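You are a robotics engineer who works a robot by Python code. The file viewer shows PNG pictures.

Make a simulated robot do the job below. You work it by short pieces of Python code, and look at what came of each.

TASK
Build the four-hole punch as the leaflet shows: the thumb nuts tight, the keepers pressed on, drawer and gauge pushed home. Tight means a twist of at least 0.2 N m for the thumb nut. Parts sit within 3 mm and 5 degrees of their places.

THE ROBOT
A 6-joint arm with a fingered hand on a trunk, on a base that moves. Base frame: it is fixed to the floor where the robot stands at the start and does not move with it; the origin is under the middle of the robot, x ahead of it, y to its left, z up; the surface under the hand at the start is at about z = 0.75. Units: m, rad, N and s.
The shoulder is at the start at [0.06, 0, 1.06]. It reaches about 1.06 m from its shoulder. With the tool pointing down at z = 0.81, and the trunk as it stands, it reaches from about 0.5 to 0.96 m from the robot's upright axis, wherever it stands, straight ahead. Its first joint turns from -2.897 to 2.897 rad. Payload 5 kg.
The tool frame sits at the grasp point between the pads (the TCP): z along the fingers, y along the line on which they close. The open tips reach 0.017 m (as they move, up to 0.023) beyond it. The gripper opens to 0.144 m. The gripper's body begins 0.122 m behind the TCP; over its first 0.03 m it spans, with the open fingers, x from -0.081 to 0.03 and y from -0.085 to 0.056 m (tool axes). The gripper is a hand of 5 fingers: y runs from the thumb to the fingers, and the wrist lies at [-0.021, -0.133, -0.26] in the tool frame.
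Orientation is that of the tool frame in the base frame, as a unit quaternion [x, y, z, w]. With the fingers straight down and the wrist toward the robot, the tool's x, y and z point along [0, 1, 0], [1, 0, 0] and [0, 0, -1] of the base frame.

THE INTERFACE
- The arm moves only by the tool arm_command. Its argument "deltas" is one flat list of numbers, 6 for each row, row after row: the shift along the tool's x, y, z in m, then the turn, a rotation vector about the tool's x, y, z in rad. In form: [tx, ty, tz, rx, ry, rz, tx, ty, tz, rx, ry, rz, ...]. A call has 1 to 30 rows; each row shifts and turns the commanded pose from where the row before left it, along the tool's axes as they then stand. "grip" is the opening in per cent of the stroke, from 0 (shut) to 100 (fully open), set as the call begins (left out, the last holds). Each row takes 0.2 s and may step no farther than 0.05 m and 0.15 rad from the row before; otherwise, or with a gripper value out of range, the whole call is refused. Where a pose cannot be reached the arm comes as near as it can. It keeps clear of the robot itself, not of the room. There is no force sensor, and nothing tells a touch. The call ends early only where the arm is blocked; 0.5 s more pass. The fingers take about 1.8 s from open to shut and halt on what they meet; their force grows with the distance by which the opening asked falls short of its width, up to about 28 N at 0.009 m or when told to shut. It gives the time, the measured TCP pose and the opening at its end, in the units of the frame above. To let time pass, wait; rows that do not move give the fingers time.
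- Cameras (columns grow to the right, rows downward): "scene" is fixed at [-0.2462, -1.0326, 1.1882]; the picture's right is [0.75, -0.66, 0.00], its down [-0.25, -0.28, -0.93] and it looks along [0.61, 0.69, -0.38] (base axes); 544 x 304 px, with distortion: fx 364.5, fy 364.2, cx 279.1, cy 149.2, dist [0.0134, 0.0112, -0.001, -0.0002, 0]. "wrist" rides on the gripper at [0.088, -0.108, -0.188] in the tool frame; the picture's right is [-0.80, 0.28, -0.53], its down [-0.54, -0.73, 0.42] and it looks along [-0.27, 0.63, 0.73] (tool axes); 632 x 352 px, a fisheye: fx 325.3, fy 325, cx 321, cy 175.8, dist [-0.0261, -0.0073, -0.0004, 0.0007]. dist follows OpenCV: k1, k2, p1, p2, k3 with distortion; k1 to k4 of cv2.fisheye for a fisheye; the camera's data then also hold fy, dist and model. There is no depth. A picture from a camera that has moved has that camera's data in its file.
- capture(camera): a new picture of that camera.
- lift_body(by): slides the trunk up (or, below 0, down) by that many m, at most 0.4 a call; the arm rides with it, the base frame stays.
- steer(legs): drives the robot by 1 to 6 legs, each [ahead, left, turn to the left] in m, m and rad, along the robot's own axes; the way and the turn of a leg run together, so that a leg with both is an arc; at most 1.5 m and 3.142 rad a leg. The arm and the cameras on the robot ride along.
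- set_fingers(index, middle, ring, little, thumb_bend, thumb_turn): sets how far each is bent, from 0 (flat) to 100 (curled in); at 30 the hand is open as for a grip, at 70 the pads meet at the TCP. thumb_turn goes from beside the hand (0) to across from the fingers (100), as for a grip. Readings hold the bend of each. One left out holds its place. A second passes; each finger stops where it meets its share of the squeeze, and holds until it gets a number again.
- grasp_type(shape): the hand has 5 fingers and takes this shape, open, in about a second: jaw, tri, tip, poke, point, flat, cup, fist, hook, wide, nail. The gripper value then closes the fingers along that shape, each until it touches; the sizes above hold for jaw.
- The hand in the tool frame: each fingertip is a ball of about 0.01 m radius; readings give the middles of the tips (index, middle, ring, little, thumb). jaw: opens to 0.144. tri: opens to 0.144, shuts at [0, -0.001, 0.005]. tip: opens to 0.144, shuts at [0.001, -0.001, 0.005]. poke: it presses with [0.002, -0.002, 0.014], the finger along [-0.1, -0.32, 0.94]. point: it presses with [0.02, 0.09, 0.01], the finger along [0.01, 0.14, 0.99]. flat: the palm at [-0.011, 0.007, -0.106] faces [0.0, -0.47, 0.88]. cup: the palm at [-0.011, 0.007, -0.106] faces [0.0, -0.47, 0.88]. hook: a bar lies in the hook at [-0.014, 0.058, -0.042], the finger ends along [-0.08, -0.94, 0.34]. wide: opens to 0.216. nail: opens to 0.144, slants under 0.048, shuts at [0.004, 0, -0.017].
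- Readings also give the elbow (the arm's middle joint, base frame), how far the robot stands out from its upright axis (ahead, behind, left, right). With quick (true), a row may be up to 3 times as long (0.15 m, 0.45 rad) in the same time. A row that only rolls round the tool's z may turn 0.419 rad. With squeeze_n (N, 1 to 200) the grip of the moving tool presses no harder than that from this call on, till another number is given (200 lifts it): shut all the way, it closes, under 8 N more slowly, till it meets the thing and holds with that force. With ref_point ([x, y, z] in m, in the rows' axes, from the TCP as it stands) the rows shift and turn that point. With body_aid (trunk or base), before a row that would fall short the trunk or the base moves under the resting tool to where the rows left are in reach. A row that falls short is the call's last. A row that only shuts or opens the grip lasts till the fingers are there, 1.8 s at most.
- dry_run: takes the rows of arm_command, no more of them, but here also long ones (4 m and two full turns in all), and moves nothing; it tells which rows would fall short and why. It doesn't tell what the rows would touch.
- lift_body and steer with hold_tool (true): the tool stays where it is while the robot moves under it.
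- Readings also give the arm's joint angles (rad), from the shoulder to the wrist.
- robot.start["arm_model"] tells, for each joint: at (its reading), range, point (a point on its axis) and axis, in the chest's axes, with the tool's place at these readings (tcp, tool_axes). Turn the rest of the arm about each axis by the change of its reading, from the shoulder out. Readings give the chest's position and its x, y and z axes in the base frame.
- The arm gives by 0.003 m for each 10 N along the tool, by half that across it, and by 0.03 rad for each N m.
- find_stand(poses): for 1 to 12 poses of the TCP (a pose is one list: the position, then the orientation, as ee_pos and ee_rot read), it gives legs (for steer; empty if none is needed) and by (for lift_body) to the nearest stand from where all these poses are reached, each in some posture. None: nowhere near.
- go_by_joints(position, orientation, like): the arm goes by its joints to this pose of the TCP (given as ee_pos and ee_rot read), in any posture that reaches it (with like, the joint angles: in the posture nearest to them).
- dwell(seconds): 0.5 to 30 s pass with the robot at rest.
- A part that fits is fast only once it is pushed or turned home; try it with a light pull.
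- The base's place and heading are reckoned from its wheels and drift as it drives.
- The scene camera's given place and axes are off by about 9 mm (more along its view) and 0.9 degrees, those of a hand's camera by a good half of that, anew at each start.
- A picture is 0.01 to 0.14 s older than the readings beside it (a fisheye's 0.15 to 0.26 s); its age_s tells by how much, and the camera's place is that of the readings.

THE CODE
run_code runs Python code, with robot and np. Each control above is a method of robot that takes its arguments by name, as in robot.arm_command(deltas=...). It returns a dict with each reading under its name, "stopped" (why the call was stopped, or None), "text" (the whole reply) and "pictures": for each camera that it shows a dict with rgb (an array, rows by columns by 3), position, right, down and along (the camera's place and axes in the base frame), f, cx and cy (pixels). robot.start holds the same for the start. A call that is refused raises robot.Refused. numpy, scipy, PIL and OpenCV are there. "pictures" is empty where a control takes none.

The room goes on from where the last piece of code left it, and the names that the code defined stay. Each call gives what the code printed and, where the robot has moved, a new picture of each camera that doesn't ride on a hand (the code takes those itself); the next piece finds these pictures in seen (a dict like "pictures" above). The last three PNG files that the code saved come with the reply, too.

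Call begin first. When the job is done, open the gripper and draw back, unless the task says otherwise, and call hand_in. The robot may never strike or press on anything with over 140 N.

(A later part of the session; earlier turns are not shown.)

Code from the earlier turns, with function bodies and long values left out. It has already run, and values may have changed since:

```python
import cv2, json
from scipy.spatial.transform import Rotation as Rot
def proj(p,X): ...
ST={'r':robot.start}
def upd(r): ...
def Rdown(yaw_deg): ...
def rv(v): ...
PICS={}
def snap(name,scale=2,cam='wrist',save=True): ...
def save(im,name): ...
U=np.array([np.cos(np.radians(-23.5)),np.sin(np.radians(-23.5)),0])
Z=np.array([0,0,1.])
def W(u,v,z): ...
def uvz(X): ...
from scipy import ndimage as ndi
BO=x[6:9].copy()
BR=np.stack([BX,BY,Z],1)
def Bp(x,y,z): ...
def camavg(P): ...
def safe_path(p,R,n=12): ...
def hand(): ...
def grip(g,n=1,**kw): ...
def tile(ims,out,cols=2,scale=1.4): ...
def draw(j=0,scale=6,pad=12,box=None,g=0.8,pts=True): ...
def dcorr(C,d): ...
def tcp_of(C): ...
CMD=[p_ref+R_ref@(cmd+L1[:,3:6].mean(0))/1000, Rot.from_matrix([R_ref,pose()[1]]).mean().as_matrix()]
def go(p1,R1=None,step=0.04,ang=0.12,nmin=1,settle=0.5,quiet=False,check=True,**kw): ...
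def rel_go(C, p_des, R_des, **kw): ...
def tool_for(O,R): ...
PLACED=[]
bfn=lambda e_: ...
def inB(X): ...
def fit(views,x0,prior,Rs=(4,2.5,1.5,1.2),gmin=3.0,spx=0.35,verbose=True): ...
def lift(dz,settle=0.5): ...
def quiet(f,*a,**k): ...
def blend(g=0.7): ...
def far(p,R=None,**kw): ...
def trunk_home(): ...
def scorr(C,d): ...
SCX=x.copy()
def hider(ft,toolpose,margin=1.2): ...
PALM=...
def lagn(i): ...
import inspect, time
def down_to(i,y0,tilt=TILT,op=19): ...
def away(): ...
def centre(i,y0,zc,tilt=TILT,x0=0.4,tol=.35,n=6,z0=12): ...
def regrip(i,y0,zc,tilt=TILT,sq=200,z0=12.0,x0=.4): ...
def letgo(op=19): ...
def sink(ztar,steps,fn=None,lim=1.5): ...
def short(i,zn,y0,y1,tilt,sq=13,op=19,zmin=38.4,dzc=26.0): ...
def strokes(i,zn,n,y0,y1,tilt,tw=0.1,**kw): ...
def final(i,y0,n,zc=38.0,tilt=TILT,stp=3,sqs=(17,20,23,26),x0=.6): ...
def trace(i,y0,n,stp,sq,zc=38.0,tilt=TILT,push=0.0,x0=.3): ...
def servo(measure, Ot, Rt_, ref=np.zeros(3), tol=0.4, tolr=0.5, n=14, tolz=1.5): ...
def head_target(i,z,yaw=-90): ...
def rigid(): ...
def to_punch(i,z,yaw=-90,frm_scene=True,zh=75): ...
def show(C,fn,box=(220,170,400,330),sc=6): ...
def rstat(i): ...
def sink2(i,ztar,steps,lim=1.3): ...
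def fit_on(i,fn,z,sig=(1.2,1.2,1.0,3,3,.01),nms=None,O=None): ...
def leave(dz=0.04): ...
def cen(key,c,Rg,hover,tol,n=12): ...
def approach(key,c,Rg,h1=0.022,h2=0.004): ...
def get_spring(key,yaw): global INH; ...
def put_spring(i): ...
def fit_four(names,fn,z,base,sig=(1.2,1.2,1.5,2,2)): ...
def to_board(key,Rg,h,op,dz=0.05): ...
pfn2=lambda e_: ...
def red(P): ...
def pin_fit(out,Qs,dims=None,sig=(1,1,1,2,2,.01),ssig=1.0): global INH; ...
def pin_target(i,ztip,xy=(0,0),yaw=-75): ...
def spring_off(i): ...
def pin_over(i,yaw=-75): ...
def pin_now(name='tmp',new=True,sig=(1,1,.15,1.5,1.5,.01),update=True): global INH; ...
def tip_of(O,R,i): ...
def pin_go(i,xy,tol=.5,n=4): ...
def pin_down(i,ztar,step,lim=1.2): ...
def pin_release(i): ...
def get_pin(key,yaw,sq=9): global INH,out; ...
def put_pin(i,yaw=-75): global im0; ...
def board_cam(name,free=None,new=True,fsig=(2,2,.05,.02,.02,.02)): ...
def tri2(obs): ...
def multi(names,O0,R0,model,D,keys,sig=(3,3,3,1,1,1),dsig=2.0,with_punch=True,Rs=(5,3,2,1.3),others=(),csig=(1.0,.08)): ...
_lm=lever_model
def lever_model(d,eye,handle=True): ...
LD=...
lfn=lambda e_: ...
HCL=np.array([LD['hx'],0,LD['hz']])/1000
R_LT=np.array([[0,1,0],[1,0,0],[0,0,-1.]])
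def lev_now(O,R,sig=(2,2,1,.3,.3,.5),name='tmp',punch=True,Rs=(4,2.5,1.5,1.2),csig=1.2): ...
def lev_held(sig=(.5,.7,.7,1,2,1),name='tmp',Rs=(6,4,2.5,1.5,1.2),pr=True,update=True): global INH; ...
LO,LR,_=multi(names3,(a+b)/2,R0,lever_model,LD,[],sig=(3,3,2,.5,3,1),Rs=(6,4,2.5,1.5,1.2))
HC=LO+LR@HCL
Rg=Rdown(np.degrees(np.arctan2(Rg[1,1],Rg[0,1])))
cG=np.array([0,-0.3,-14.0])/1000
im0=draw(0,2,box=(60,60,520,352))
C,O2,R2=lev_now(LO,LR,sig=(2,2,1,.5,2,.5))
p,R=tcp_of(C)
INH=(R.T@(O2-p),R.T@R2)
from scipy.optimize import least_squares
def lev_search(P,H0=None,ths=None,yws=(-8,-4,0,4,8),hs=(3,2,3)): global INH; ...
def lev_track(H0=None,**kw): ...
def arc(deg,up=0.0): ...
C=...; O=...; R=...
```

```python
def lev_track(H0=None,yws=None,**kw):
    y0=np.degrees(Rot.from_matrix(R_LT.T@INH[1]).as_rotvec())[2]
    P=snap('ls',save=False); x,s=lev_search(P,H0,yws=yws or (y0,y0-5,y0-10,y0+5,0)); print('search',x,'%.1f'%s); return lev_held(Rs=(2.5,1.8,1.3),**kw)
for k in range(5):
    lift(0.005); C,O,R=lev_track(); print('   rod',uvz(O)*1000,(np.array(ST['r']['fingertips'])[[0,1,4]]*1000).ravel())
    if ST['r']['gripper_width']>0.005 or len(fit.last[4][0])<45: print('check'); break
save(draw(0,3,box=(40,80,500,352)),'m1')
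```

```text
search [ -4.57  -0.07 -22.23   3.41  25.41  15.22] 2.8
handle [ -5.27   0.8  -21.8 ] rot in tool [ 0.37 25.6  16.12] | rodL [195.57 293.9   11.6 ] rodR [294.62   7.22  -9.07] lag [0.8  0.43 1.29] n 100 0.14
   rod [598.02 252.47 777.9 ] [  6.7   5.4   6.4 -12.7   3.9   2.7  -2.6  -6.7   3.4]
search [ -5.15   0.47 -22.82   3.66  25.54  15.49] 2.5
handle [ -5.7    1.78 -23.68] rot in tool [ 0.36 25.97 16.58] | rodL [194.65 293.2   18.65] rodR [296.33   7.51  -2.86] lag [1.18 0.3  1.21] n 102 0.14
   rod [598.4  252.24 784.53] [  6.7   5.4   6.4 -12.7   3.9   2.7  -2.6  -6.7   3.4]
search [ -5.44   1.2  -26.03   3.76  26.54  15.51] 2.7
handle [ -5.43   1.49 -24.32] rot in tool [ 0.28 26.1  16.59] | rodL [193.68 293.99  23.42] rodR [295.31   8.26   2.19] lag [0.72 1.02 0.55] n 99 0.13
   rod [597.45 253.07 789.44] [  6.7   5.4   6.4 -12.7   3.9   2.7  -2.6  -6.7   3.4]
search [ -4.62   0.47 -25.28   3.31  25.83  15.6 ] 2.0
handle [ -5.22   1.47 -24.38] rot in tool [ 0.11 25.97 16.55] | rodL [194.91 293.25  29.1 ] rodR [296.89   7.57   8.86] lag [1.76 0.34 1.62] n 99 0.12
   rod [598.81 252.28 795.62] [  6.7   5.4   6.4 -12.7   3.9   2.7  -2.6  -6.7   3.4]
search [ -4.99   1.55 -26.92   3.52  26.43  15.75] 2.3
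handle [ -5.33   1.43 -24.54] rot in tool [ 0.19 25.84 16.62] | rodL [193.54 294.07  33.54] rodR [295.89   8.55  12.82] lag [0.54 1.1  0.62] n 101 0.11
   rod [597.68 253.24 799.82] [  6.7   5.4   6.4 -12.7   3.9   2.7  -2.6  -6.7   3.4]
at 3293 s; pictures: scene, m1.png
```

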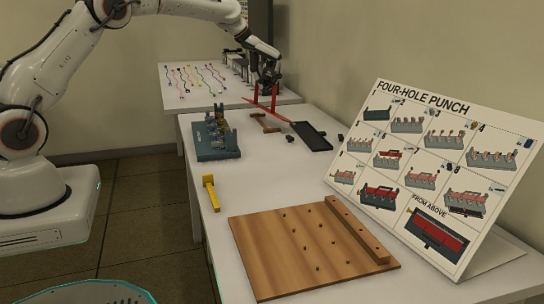

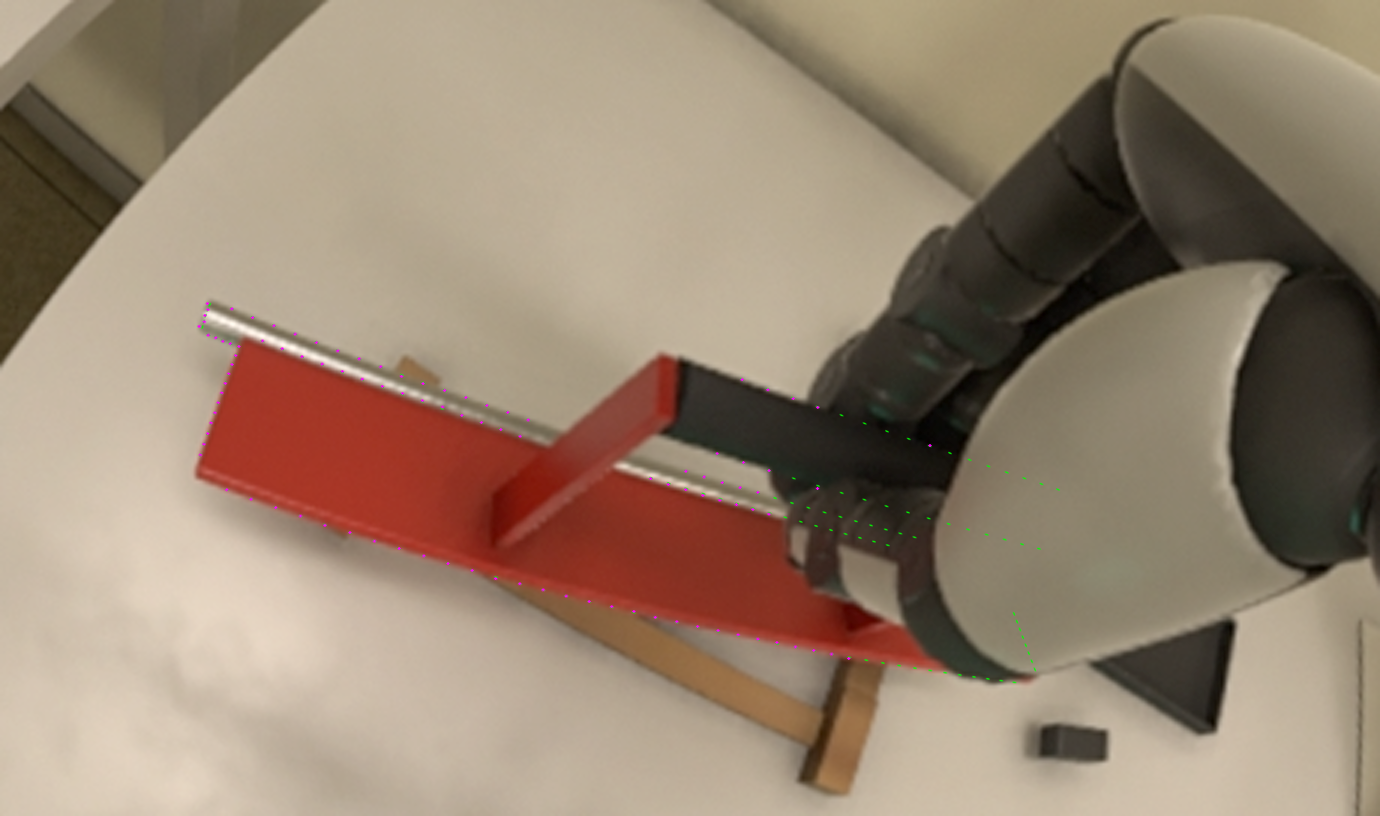

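```python
H0=INH[0]+INH[1]@HCL; H0[:]=[-.005,.0008,-.0225]; INH=(H0-INH[1]@HCL,INH[1]); C,O,R=lev_held(Rs=(3,2,1.5,1.2))
def lev_target(z,th=26,dx=0,dy=0,roll=0,yaw=0): return Bp(45.13+dx,dy,z),BR@rv([0,0,np.radians(yaw)])@rv([np.radians(roll),0,0])@rv([0,np.radians(th),0])
blend(.7); go(CMD[0]+Z*0.04-U*0.01,step=.006,quiet=True); trunk_home(); print(uvz(CMD[0]))
p1,R1=tool_for(*lev_target(105)); print(uvz(p1),safe_path(p1,R1,10))
pm=CMD[0].copy(); pm[2]=p1[2]; pm=pm-U*0.03; print(safe_path(pm,CMD[1],10))
far(pm,step=.008,quiet=True); C,O,R=lev_track(); far(p1,R1,step=.008,ang=.02,quiet=True); C,O,R=lev_track(); save(draw(0,3,box=(20,60,500,352)),'m1'); hand()
```

```text
handle [ -5.7    1.94 -23.5 ] rot in tool [ 0.47 25.93 16.77] | rodL [193.56 294.22  33.35] rodR [296.27   8.97  10.97] lag [0.54 1.1  0.62] n 102 0.12
[0.56 0.24 0.94]
[0.36 0.12 0.98] (np.float64(0.0), np.float64(1.12), np.float64(0.11), array([-0.72,  0.07,  0.  ,  1.73, -1.04,  1.34,  0.88]))
(np.float64(0.0), np.float64(1.13), np.float64(0.01), array([-0.61,  0.57,  0.  ,  1.03, -0.74,  1.19,  0.41]))
search [ -4.62   1.97 -24.5    3.69  26.49  15.96] 1.8
handle [ -5.56   1.76 -24.  ] rot in tool [ 0.48 26.43 16.82] | rodL [153.52 290.18 117.38] rodR [256.3    4.98  94.64] lag [-0.33  0.02  0.52] n 102 0.11
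search [ -5.14   0.13 -23.93   5.39  25.99  16.51] 3.9
handle [ -5.59   0.68 -25.72] rot in tool [ 1.57 26.96 17.38] | rodL [ 41.5  156.35 108.79] rodR [  41.59 -147.61  103.36] lag [ 0.14 -0.3  -0.13] n 423 0.23
tri 0.0003 [71.0, 72.0, 100.0, 100.0, 71.0, 100.0] [[6.7, 5.4, 6.4], [-12.7, 3.9, 2.7], [-36.0, -5.7, -93.4], [-52.8, -7.2, -100.0], [-2.6, -6.7, 3.4]]
at 3305 s; pictures: scene, m1.png
```

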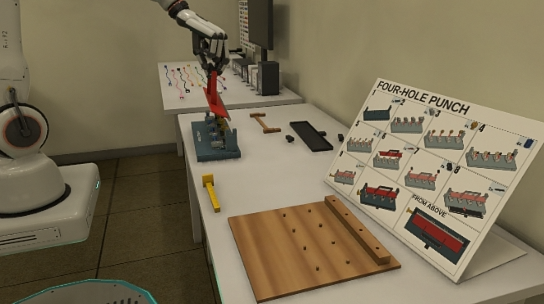

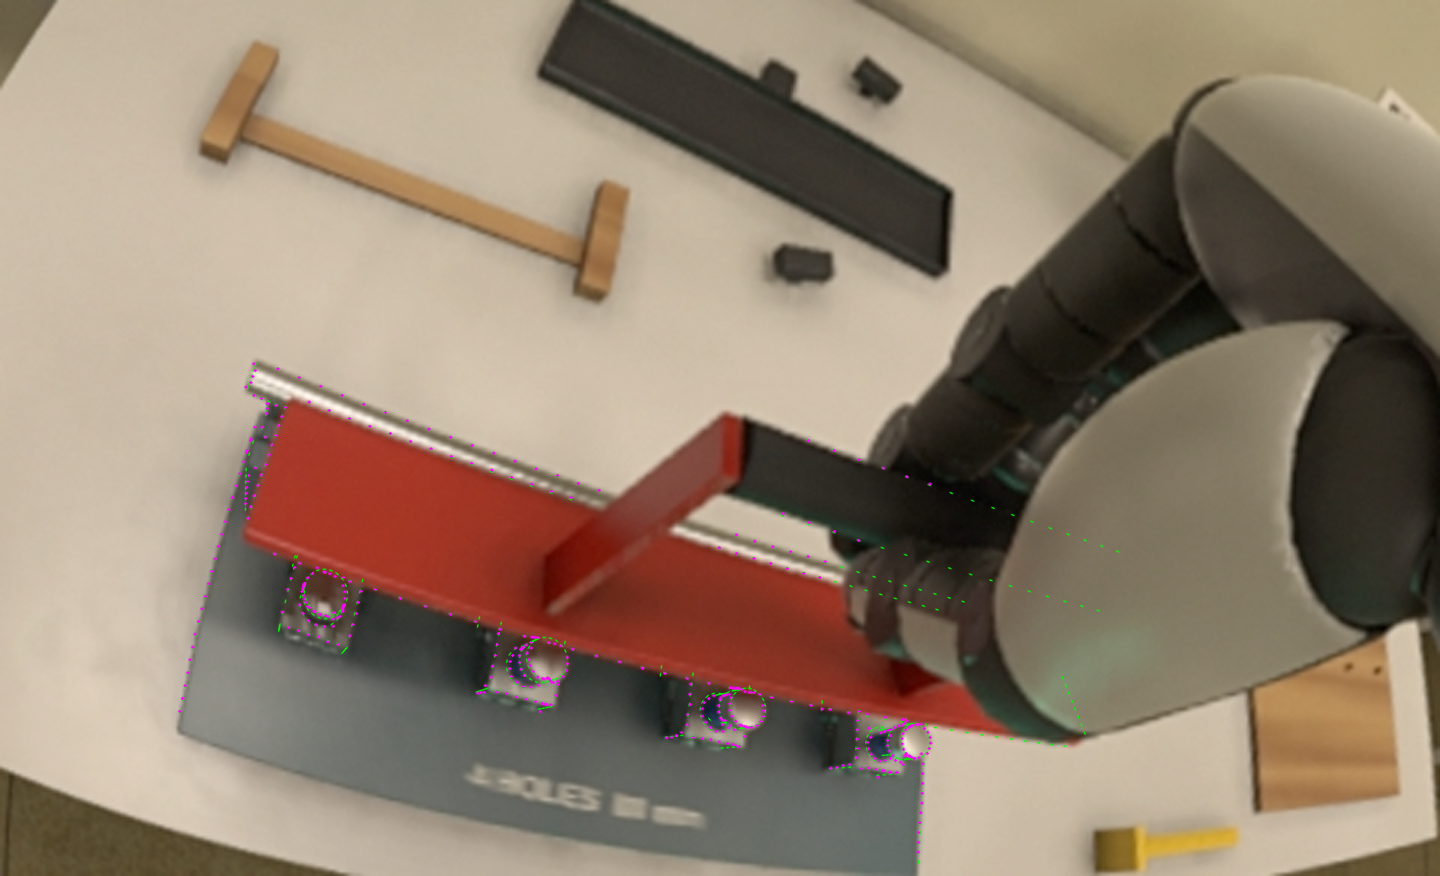

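```python
def redimg(P):
    im=P['rgb'].astype(np.float32); g=np.clip((im[...,0]-.5*(im[...,1]+im[...,2]))*1.5,0,255); Q=dict(P); Q['rgb']=np.repeat(g[...,None],3,2).astype(np.uint8); return Q
def lever_A(d,eye):
    m=_lm(d,eye); m.tag[np.char.startswith(m.tag,'pl')|(m.tag=='rodf')]='off'; return m
def lever_B(d,eye):
    m=_lm(d,eye); m.tag=m.tag.astype('<U8'); m.tag[~(np.char.startswith(m.tag,'pl')|(m.tag=='rodf'))]='off'
    a0=np.arctan2(eye[2]-d['hz'],eye[0]-d['hx']); aa=a0+np.linspace(-.9,.9,9); r=d['hr']
    m.P=np.vstack([m.P,np.c_[d['hx']+r*np.cos(aa),np.full(9,d['hl']),d['hz']+r*np.sin(aa)]]); m.T=np.vstack([m.T,np.c_[-np.sin(aa),np.zeros(9),np.cos(aa)]]); m.tag=np.r_[m.tag,['hend' if eye[1]<75 else 'off']*9]
    m.occ=[o for o in m.occ if not(o[0]=='b' and o[2][2]>d['hz']-12)]
    return m
def lev_fit(P,sig=(1.5,1,1,1,2,1),Rs=(2.5,1.8,1.3),keys=(),update=True,pr=True):
    global INH,LD
    C0=camavg(P); C1=camavg(redimg(P)); H0=INH[0]+INH[1]@HCL; R0=INH[1]; nk=len(keys)
    def rel(x): Rr=R0@rv(np.radians(x[3:6])); return H0+R0@x[:3]/1000-Rr@HCL,Rr
    def D(x): return {**LD,**dict(zip(keys,x[12:]))}
    def vA(x):
        C=dcorr(C0,x[:6]); p,R=tcp_of(C); o,Rr=rel(x[6:12]); d=D(x); return C,[(BO,BR,bfn)]+PLACED+[(p+R@o,R@Rr,lambda e_:lever_A(d,e_))],PALM
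    def vB(x):
        C=dcorr(C1,x[:6]); p,R=tcp_of(C); o,Rr=rel(x[6:12]); d=D(x); return C,[(p+R@o,R@Rr,lambda e_:lever_B(d,e_))],PALM
    vA.hide=vB.hide=hider(P['rd']['fingertips'],tcp_of); sg=np.r_[[1.3]*3,[.1]*3,sig,[2]*nk]; x0=np.r_[np.zeros(12),[LD[k] for k in keys]]
    x,sd=quiet(fit,[vA,vB],x0,lambda x:(x-x0)/sg,Rs=Rs); C,objs,_=vA(x); p,R=tcp_of(C); O,Rl,_=objs[-1]; I1=rel(x[6:12])
    if update: INH=I1
    if keys: print(dict(zip(keys,x[12:].round(2))),sd[12:])
    if pr: print('handle',(I1[0]+I1[1]@HCL)*1000,'rot',np.degrees(Rot.from_matrix(R_LT.T@I1[1]).as_rotvec()),'sd',sd[6:12],'\n   rodL',inB(O+Rl@[0,.152,0]),'rodR',inB(O+Rl@[0,-.152,0]),'lag',BR.T@(p-CMD[0])*1000,'n',[len(r) for r in fit.last[4]],['%.2f'%np.median(np.abs(r)) for r in fit.last[4]])
    return C,O,Rl
# calibrate the handle's end and plate edges on the earlier still views, redness only
for nms in (['lx0','lx1','lx2'],):
    for n_ in nms: PICS[n_+'r']=redimg(PICS[n_])
    _,_,D2=multi([n_+'r' for n_ in nms],LO,LR,lever_B,LD,['hl','px','pl','sa'],sig=(.3,.3,.3,.1,.1,.1),with_punch=False,Rs=(3,2,1.3),csig=(.8,.06))
C,O,R=lev_fit(PICS['tmp'],keys=('hl',),update=False,Rs=(4,2.5,1.8,1.3)); tile([draw(0,3,box=(80,150,400,330)),draw(1,3,box=(80,150,400,330))],'m1',cols=1,scale=1.6)
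```

```text
fit n [98, 113, 89] med|r| [0.09, 0.11, 0.07]
{'hl': (58.36, 0.41), 'px': (-55.39, 0.16), 'pl': (144.66, 0.21), 'sa': (147.96, 1.8)}
at [598.44 241.82 769.64] rot [ 0.32 -0.1  -0.  ] sd [0.26 0.26 0.29 0.08 0.09 0.05]
{'hl': np.float64(58.0)} [2.]
handle [ -5.32   1.36 -24.54] rot [ 1.55 27.12 17.44] sd [0.34 0.49 0.3  0.2  0.06 0.18] 
   rodL [ 41.73 156.41 107.5 ] rodR [  42.13 -147.55  102.06] lag [ 0.14 -0.25 -0.16] n [364, 64] ['0.28', '0.10']
at 3305 s; pictures: m1.png
```

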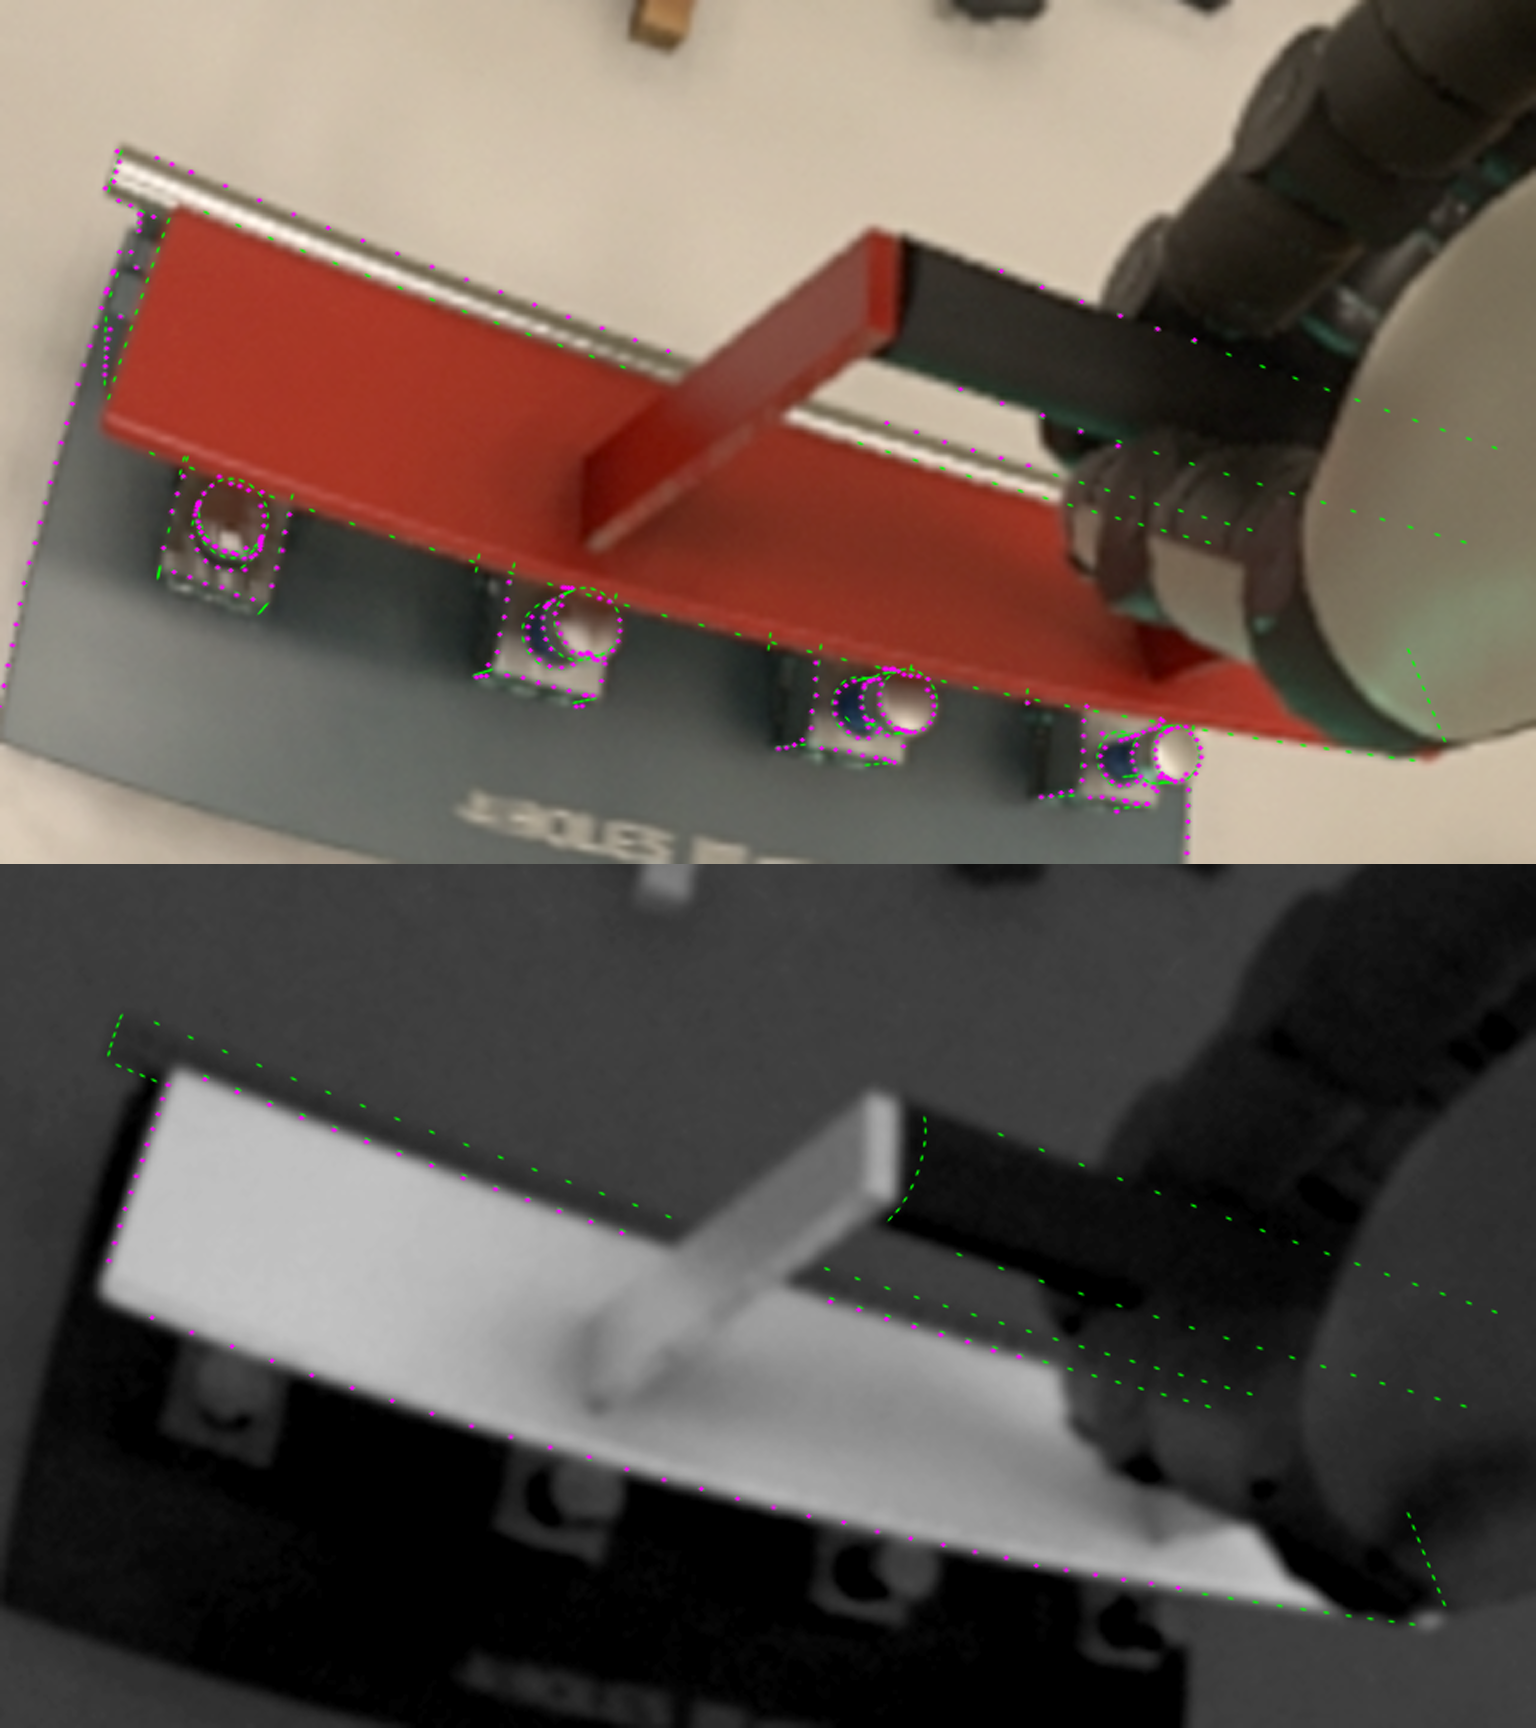

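```python
def lmeas(pr=False):
    P=snap('tmp',save=False); return lev_fit(P,sig=(1,.7,.7,.6,1,.6),pr=pr)
def ends(O,R): return inB(O+R@[0,.152,0]),inB(O+R@[0,-.152,0])
def lev_servo(z,tol=.45,n=10,dx=0,roll=0.0,dxr=0):
    k=0
    for it in range(n):
        C,O,R=lmeas(); a,b=ends(O,R); ta=np.array([45.13+dx,152,z-roll]); tb=np.array([45.13+dx+dxr,-152,z+roll]); ea,eb=ta-a,tb-b; print('L',a,'R',b,'th %.1f'%np.degrees(np.arcsin(-(BR.T@R)[2,0])))
        if max(abs(ea[0]),abs(eb[0]))<tol and abs(ea[1])<1.0 and max(abs(ea[2]),abs(eb[2]))<1.8: return C,O,R,True
        if it==n-1: break
        t=(ea+eb)/2; w_=np.array([(ea[2]-eb[2])/304,0,-(ea[0]-eb[0])/304])
        if np.linalg.norm(t)>2.5 or np.linalg.norm(w_)>0.012: g=1; k=0
        else: k+=1; g=max(.4,.85/k**.6)
        Rd=rv(BR@w_*g); p,Rr=tcp_of(C); d=O+BR@t*g/1000+Rd@(p-O)-p
        if np.linalg.norm(d)<0.0012: go(CMD[0]+Z*0.002,quiet=True,settle=0); d=d-Z*0.002
        quiet(go,CMD[0]+d,Rd@CMD[1],step=.006,ang=.02,quiet=True)
    return C,O,R,False
C,O,R,ok=lev_servo(85,tol=1.2,n=4); C,O,R,ok=lev_servo(77.5); print(ok)
tile([draw(0,10,box=(85,165,165,255)),cv2.resize(robot.capture(camera='scene')['pictures']['scene']['rgb'][80:170,180:260],None,fx=10,fy=10,interpolation=cv2.INTER_CUBIC)],'m1',scale=1)
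```

```text
L [ 41.73 156.38 107.42] R [  42.01 -147.59  102.6 ] th 27.1
L [ 45.04 154.47  86.19] R [  45.47 -149.52   83.26] th 26.9
L [ 44.5  151.12  84.59] R [  44.82 -152.89   85.06] th 27.0
L [ 44.52 151.1   84.43] R [  44.92 -152.91   84.89] th 27.0
L [ 45.5  152.27  78.92] R [  46.02 -151.72   76.24] th 27.1
L [ 44.91 154.38  79.92] R [  42.38 -149.59   75.9 ] th 27.5
L [ 45.44 151.32  76.19] R [  46.08 -152.68   77.96] th 27.3
L [ 45.65 151.04  77.76] R [  46.37 -152.96   77.38] th 27.2
L [ 45.11 151.9   77.68] R [  46.09 -152.11   77.95] th 27.4
L [ 45.02 151.91  77.81] R [  45.59 -152.09   77.3 ] th 27.0
L [ 45.17 152.22  78.5 ] R [  45.99 -151.78   77.74] th 27.0
L [ 43.44 152.98  76.58] R [  44.52 -151.03   75.65] th 27.3
L [ 45.79 152.3   79.07] R [  43.28 -151.68   75.94] th 27.2
False
at 3322 s; pictures: scene, m1.png
```

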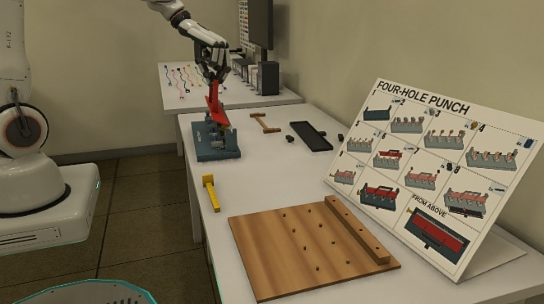

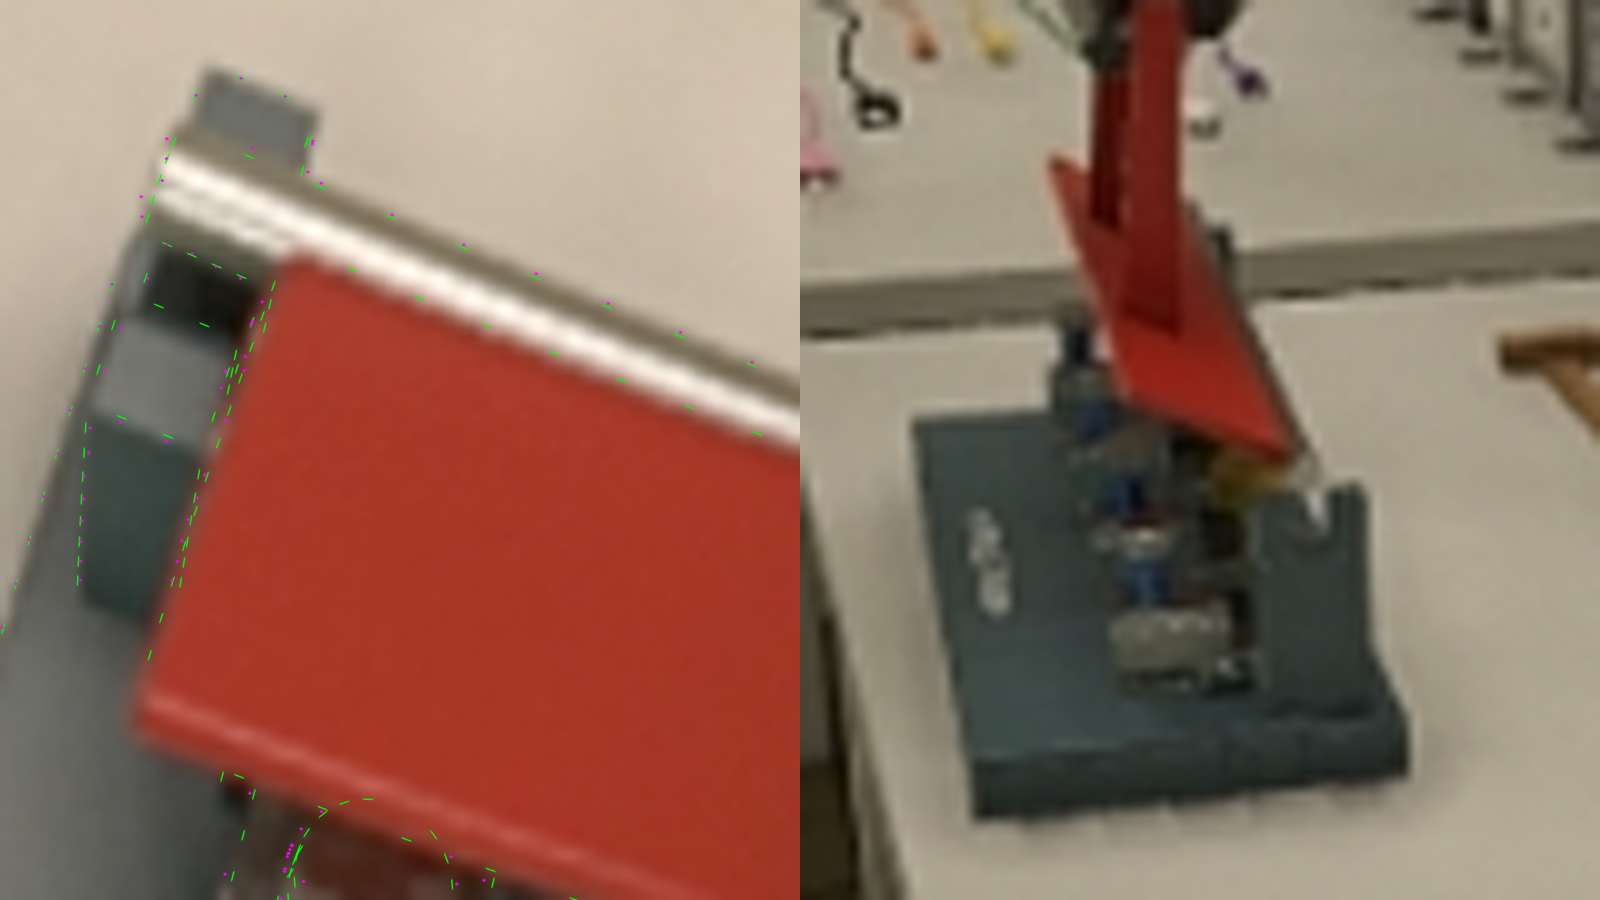

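```python
C,O,R,ok=lev_servo(77.5,tol=0.9,n=6); print(ok)
if ok:
    for dz in (4,3,3,3):
        lift(-dz/1000); C,O,R=lmeas(True)
tile([draw(0,10,box=(85,165,165,255)),cv2.resize(robot.capture(camera='scene')['pictures']['scene']['rgb'][80:170,180:260],None,fx=10,fy=10,interpolation=cv2.INTER_CUBIC)],'m1',scale=1)
```

```text
L [ 45.77 152.31  79.15] R [  43.29 -151.67   75.83] th 27.2
L [ 44.56 150.95  77.26] R [  45.16 -153.06   78.04] th 27.6
L [ 44.21 152.45  75.59] R [  44.92 -151.56   77.48] th 27.7
L [ 45.4  151.45  77.3 ] R [  45.68 -152.56   78.41] th 27.6
True
handle [ -5.32   1.56 -24.04] rot [ 2.99 27.47 17.79] sd [0.31 0.4  0.26 0.16 0.06 0.15] 
   rodL [ 46.08 151.73  73.76] rodR [  46.83 -152.28   73.87] lag [ 0.39 -1.05 -0.01] n [366, 66] ['0.35', '0.10']
handle [ -5.99   2.34 -24.09] rot [ 2.75 27.68 18.  ] sd [0.51 0.5  0.39 0.2  0.09 0.2 ] 
   rodL [ 45.33 150.73  70.58] rodR [  46.98 -153.27   71.46] lag [-0.04 -0.96  0.13] n [341, 31] ['0.32', '0.37']
handle [ -5.51   3.22 -23.75] rot [ 2.51 27.39 19.15] sd [0.5  0.58 0.37 0.2  0.07 0.21] 
   rodL [ 42.97 151.68  66.65] rodR [  51.18 -152.21   67.94] lag [-0.57 -0.56 -0.33] n [340, 27] ['0.28', '0.49']
handle [ -4.14   4.12 -23.05] rot [ 1.72 26.97 20.17] sd [0.33 0.53 0.3  0.19 0.06 0.17] 
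   rodL [ 42.2  151.92  62.31] rodR [  56.32 -151.72   67.02] lag [-0.18 -0.35  0.76] n [339, 54] ['0.27', '0.14']
at 3331 s; pictures: scene, m1.png
```

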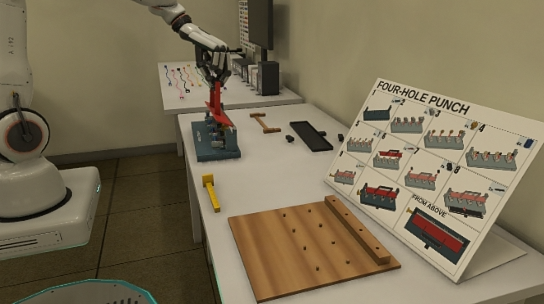

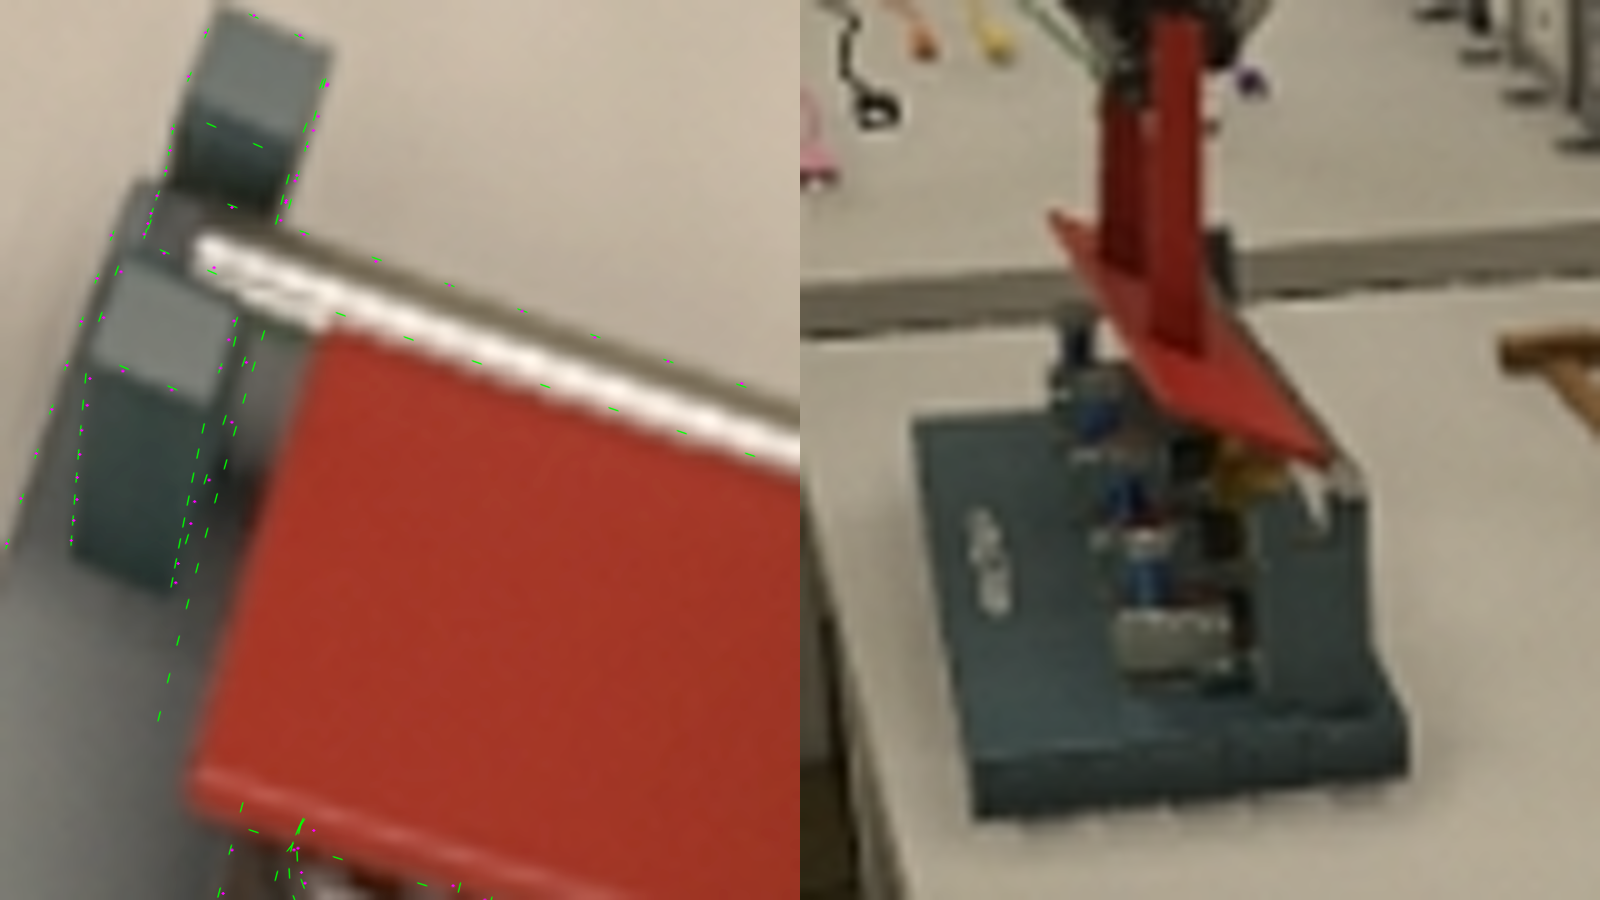

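```python
def lev_search(P,H0=None,ths=None,yws=(-8,-4,0,4,8),hs=(3,2,3)):
    global INH
    C=camavg(P); p,R=tcp_of(C); im=P['rgb'].astype(np.float32); rg=cv2.GaussianBlur((im[...,0]-im[...,1])/(im[...,0]+20),(0,0),.6); mask=(rg>0.36).astype(np.uint8)
    sd=(cv2.distanceTransform(1-mask,cv2.DIST_L2,5)-cv2.distanceTransform(mask,cv2.DIST_L2,5)).astype(np.float32); sd-=np.sign(sd)*.5
    H0=(INH[0]+INH[1]@HCL)*1000 if H0 is None else np.array(H0,float); r0=np.degrees(Rot.from_matrix(R_LT.T@INH[1]).as_rotvec())
    X=np.r_[np.c_[np.full(20,LD['px']),np.linspace(-60,142,20),np.full(20,-2.)],np.c_[np.linspace(-52,-8,10),np.full(10,LD['pl']),np.full(10,2.)],np.c_[np.full(9,-4.),np.linspace(85,142,9),np.full(9,2.7)],np.c_[np.full(4,-4.),np.linspace(0,25,4),np.full(4,2.7)]]
    def pose_(x): Rr=R_LT@rv([0,0,np.radians(x[5])])@rv([np.radians(x[3]),0,0])@rv([0,np.radians(x[4]),0]); return x[:3]/1000-Rr@HCL,Rr
    def res(x):
        o,Rr=pose_(x); uv=proj(C,p+(o+X@Rr.T/1000)@R.T); d=ndi.map_coordinates(sd,[uv[:,1],uv[:,0]],order=1,mode='nearest')
        return np.r_[d,(x[:3]-H0)/hs,(x[3]-4)/6]
    best=None
    for th in (ths if ths is not None else r0[1]+np.array([-4,0,4])):
        for yw in yws:
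            s=least_squares(res,np.r_[H0,4,th,yw],loss='soft_l1',max_nfev=30,jac=lambda x:np.array([(res(x+.1*e)-res(x-.1*e))/.2 for e in np.eye(6)]).T)
            if best is None or s.cost<best.cost: best=s
    INH=pose_(best.x); return best.x,best.cost
def lmeas2(pr=True):
    P=snap('tmp',save=False); y0=np.degrees(Rot.from_matrix(R_LT.T@INH[1]).as_rotvec())[2]; x,s=lev_search(P,(-5.3,1.5,-24),yws=(y0-3,y0,y0+3),hs=(1.5,1.5,1.5))
    if pr: print('search',x,'%.1f'%s)
    return lev_fit(P,sig=(1,1,1,1,1,1),pr=pr)
C,O,R=lmeas2(); hand(); ima=draw(0,3,box=(80,140,400,330))
lift(0.013); C,O,R=lmeas2(); hand(); tile([ima,draw(0,3,box=(80,140,400,330))],'m1',cols=1,scale=1.5)
```

```text
search [ -4.31   1.37 -24.6    3.87  25.2   18.56] 6.4
handle [ -3.95   2.24 -23.73] rot [-0.51 25.66 19.  ] sd [0.35 0.52 0.43 0.21 0.11 0.18] 
   rodL [ 44.19 146.91  56.71] rodR [  55.36 -156.34   75.12] lag [-0.15 -0.39  0.73] n [335, 62] ['0.25', '0.12']
tri 0.0003 [71.0, 72.0, 100.0, 100.0, 74.0, 100.0] [[10.1, 2.5, 5.0], [-11.2, 3.3, 2.0], [-36.0, -5.7, -93.4], [-52.7, -6.9, -100.7], [0.7, -1.6, 0.1]]
search [ -3.53   1.17 -24.68   9.17  25.81  25.54] 27.4
handle [ -2.78   2.09 -22.87] rot [ 2.88 27.79 26.93] sd [0.32 0.52 0.44 0.22 0.1  0.18] 
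   rodL [ 21.66 159.93  81.72] rodR [  67.9  -140.34   70.72] lag [-0.28 -1.12  0.02] n [324, 65] ['0.29', '0.12']
tri 0.0003 [71.0, 72.0, 100.0, 100.0, 73.0, 100.0] [[12.0, 0.9, 4.4], [-11.9, 2.1, 2.6], [-36.0, -5.7, -93.4], [-52.2, -7.5, -101.3], [0.7, -1.6, 0.1]]
at 3333 s; pictures: scene, m1.png
```

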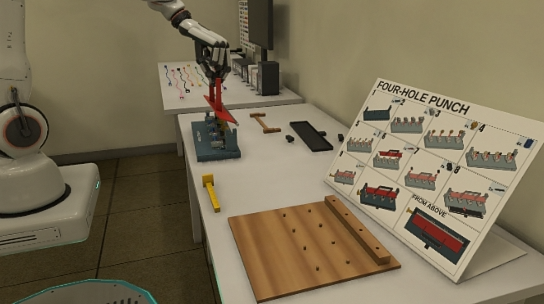

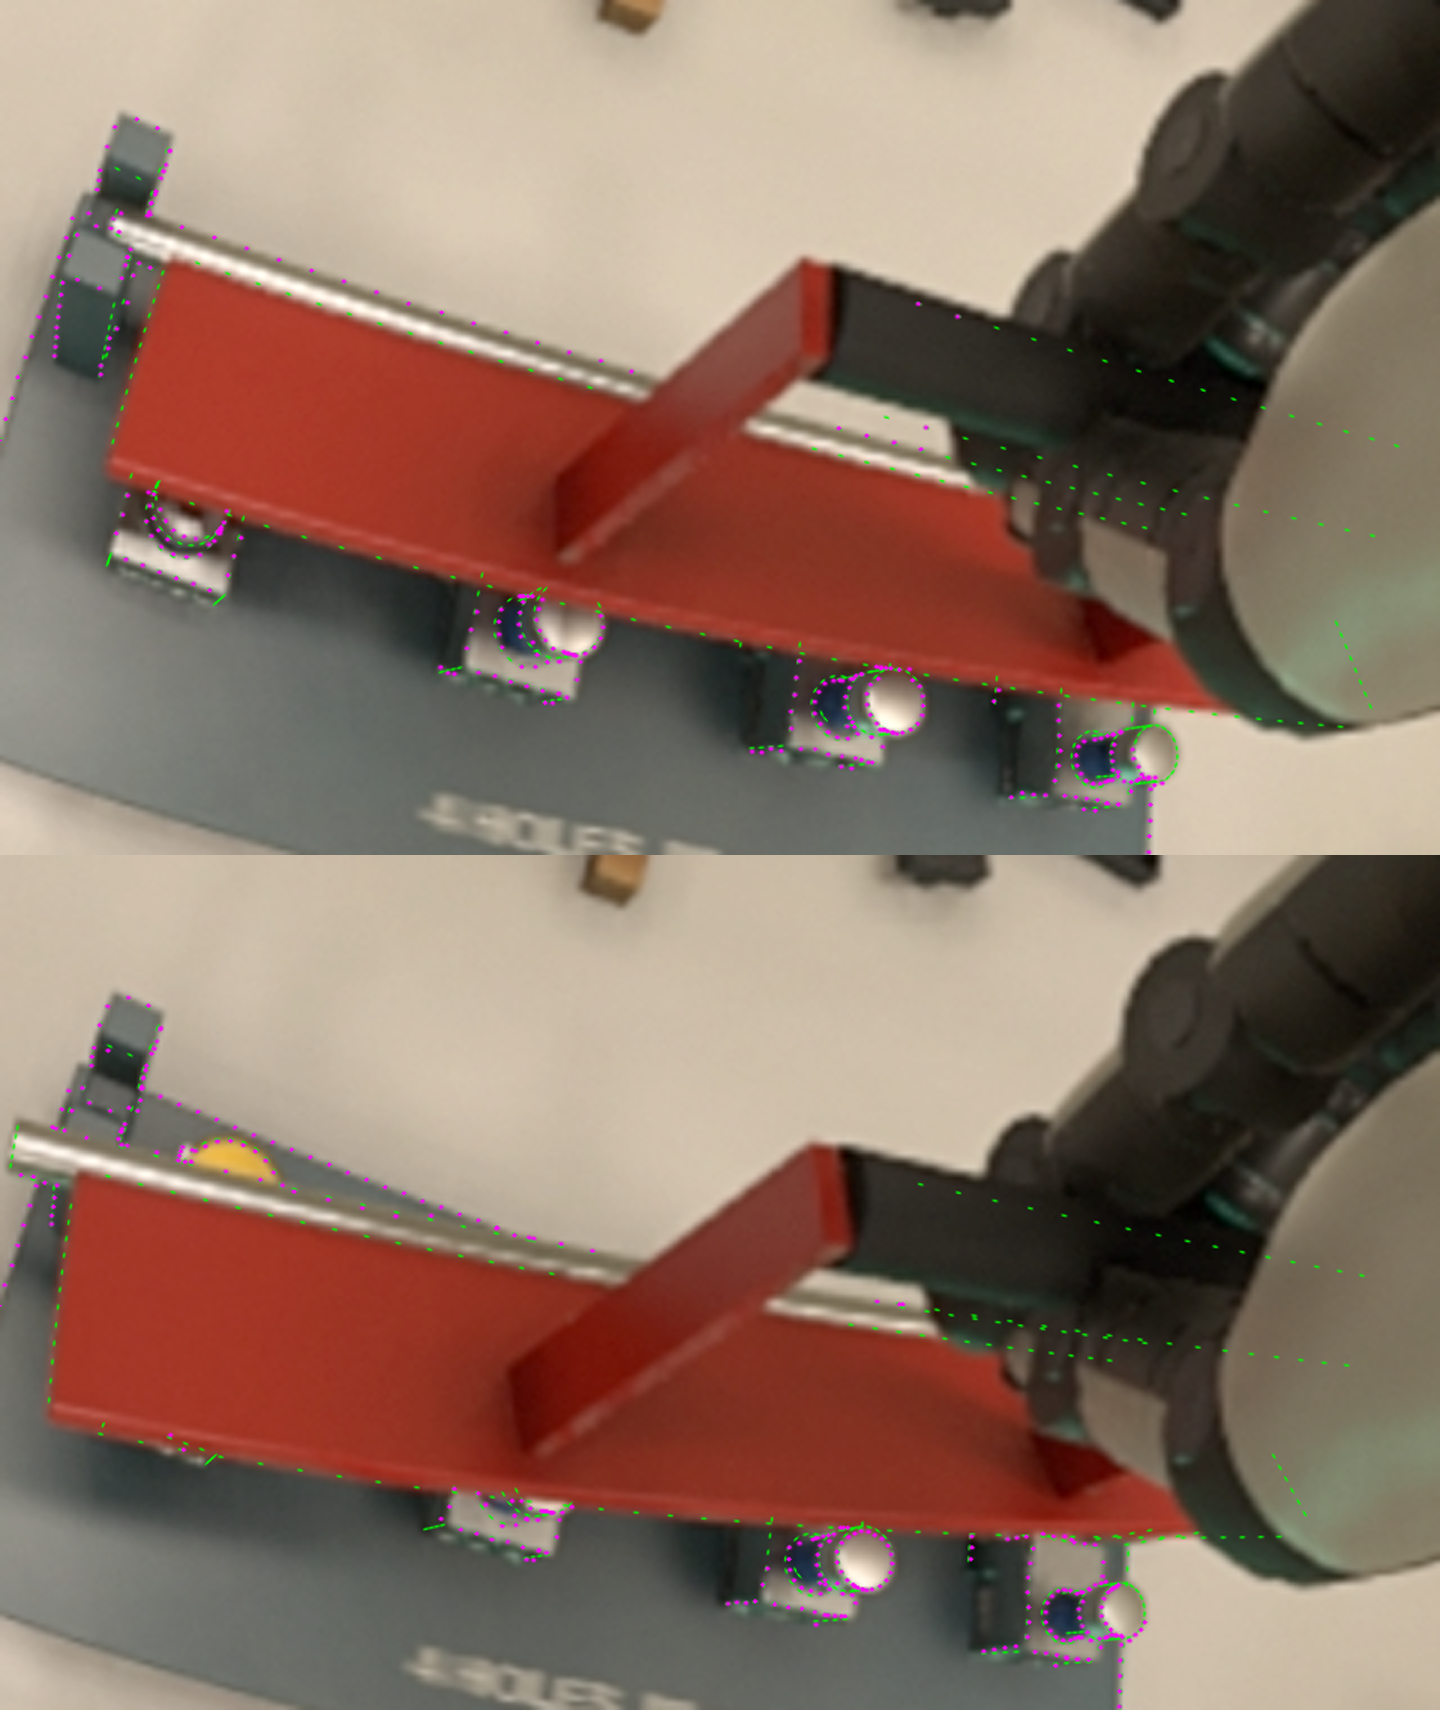

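```python
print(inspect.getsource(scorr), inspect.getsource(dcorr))
lift(0.014); C,O,R=lmeas2(); hand()
def lever_S(d,eye,part):
    m=lever_B(d,eye); m.tag[m.tag=='hend']='off'
    if part=='occ': m.tag[:]='off'
    return m
def lev_fit2(P,S,sig=(1.5,1.5,1.5,1,1,1),Rs=(2.5,1.8,1.3),update=True,pr=True):
    global INH,SREG
    C0=camavg(P); C1=camavg(redimg(P)); S0=scorr(S,SCX); S1=scorr(redimg(S),SCX); H0=INH[0]+INH[1]@HCL; R0=INH[1]
    def rel(x): Rr=R0@rv(np.radians(x[3:6])); return H0+R0@x[:3]/1000-Rr@HCL,Rr
    def lev(x): C=dcorr(C0,x[:6]); p,R=tcp_of(C); o,Rr=rel(x[6:12]); return p+R@o,R@Rr
    def sc(Sx,x): return dcorr(Sx,np.r_[(Sx['right']*x[12]+Sx['down']*x[13]),0,0,0])
    vA=lambda x:(dcorr(C0,x[:6]),[(BO,BR,bfn)]+PLACED+[(*lev(x),lambda e_:lever_A(LD,e_))],PALM)
    vB=lambda x:(dcorr(C1,x[:6]),[(*lev(x),lambda e_:lever_B(LD,e_))],PALM)
    vS=lambda x:(sc(S0,x),[(BO,BR,bfnS),(*lev(x),lambda e_:lever_S(LD,e_,'occ'))],None)
    vT=lambda x:(sc(S1,x),[(*lev(x),lambda e_:lever_S(LD,e_,'all'))],None)
    vA.hide=vB.hide=hider(P['rd']['fingertips'],tcp_of); sg=np.r_[[1.3]*3,[.1]*3,sig,3,3]; x0=np.r_[np.zeros(12),SREG]
    x,sd=quiet(fit,[vA,vB,vS,vT],x0,lambda x:(x-x0)/sg,Rs=Rs); C=dcorr(C0,x[:6]); p,R=tcp_of(C); O,Rl=lev(x); I1=rel(x[6:12]); SREG=x[12:]
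    if update: INH=I1
    if pr: print('handle',(I1[0]+I1[1]@HCL)*1000,'rot',np.degrees(Rot.from_matrix(R_LT.T@I1[1]).as_rotvec()),'sd',sd[6:],'sreg',SREG,'\n   rodL',inB(O+Rl@[0,.152,0]),'rodR',inB(O+Rl@[0,-.152,0]),'lag',BR.T@(p-CMD[0])*1000,'n',[len(r) for r in fit.last[4]],['%.2f'%np.median(np.abs(r)) for r in fit.last[4]])
    return C,O,Rl
def bfnS(e_):
    m=bfn(e_); keep=(m.P[:,1]<-140); m.tag=m.tag.copy(); m.tag[~keep]='off'; return m
SREG=np.zeros(2); S=snap('sc',cam='scene',save=False); C,O,R=lev_fit2(PICS['tmp'],S)
tile([draw(2,10,box=(180,75,260,170)),draw(3,10,box=(180,75,260,170))],'m1',scale=1)
```

```text
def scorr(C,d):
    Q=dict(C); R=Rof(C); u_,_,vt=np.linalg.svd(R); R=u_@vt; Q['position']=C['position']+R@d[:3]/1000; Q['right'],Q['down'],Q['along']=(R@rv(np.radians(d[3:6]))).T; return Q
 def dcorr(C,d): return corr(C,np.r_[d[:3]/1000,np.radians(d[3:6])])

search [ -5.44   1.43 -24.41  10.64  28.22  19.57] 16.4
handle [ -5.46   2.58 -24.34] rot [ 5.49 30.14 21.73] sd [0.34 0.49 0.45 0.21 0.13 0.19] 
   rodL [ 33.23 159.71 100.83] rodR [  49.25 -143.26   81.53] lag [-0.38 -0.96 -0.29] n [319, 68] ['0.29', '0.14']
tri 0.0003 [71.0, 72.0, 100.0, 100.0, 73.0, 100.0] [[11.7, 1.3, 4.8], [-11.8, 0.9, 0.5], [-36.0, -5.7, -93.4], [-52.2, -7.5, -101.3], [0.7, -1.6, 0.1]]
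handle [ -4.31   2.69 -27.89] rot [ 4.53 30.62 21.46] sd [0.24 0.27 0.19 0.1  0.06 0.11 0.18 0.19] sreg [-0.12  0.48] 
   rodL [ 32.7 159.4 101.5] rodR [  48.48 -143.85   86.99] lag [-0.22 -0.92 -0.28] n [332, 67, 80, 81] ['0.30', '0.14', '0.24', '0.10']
at 3334 s; pictures: scene, m1.png
```

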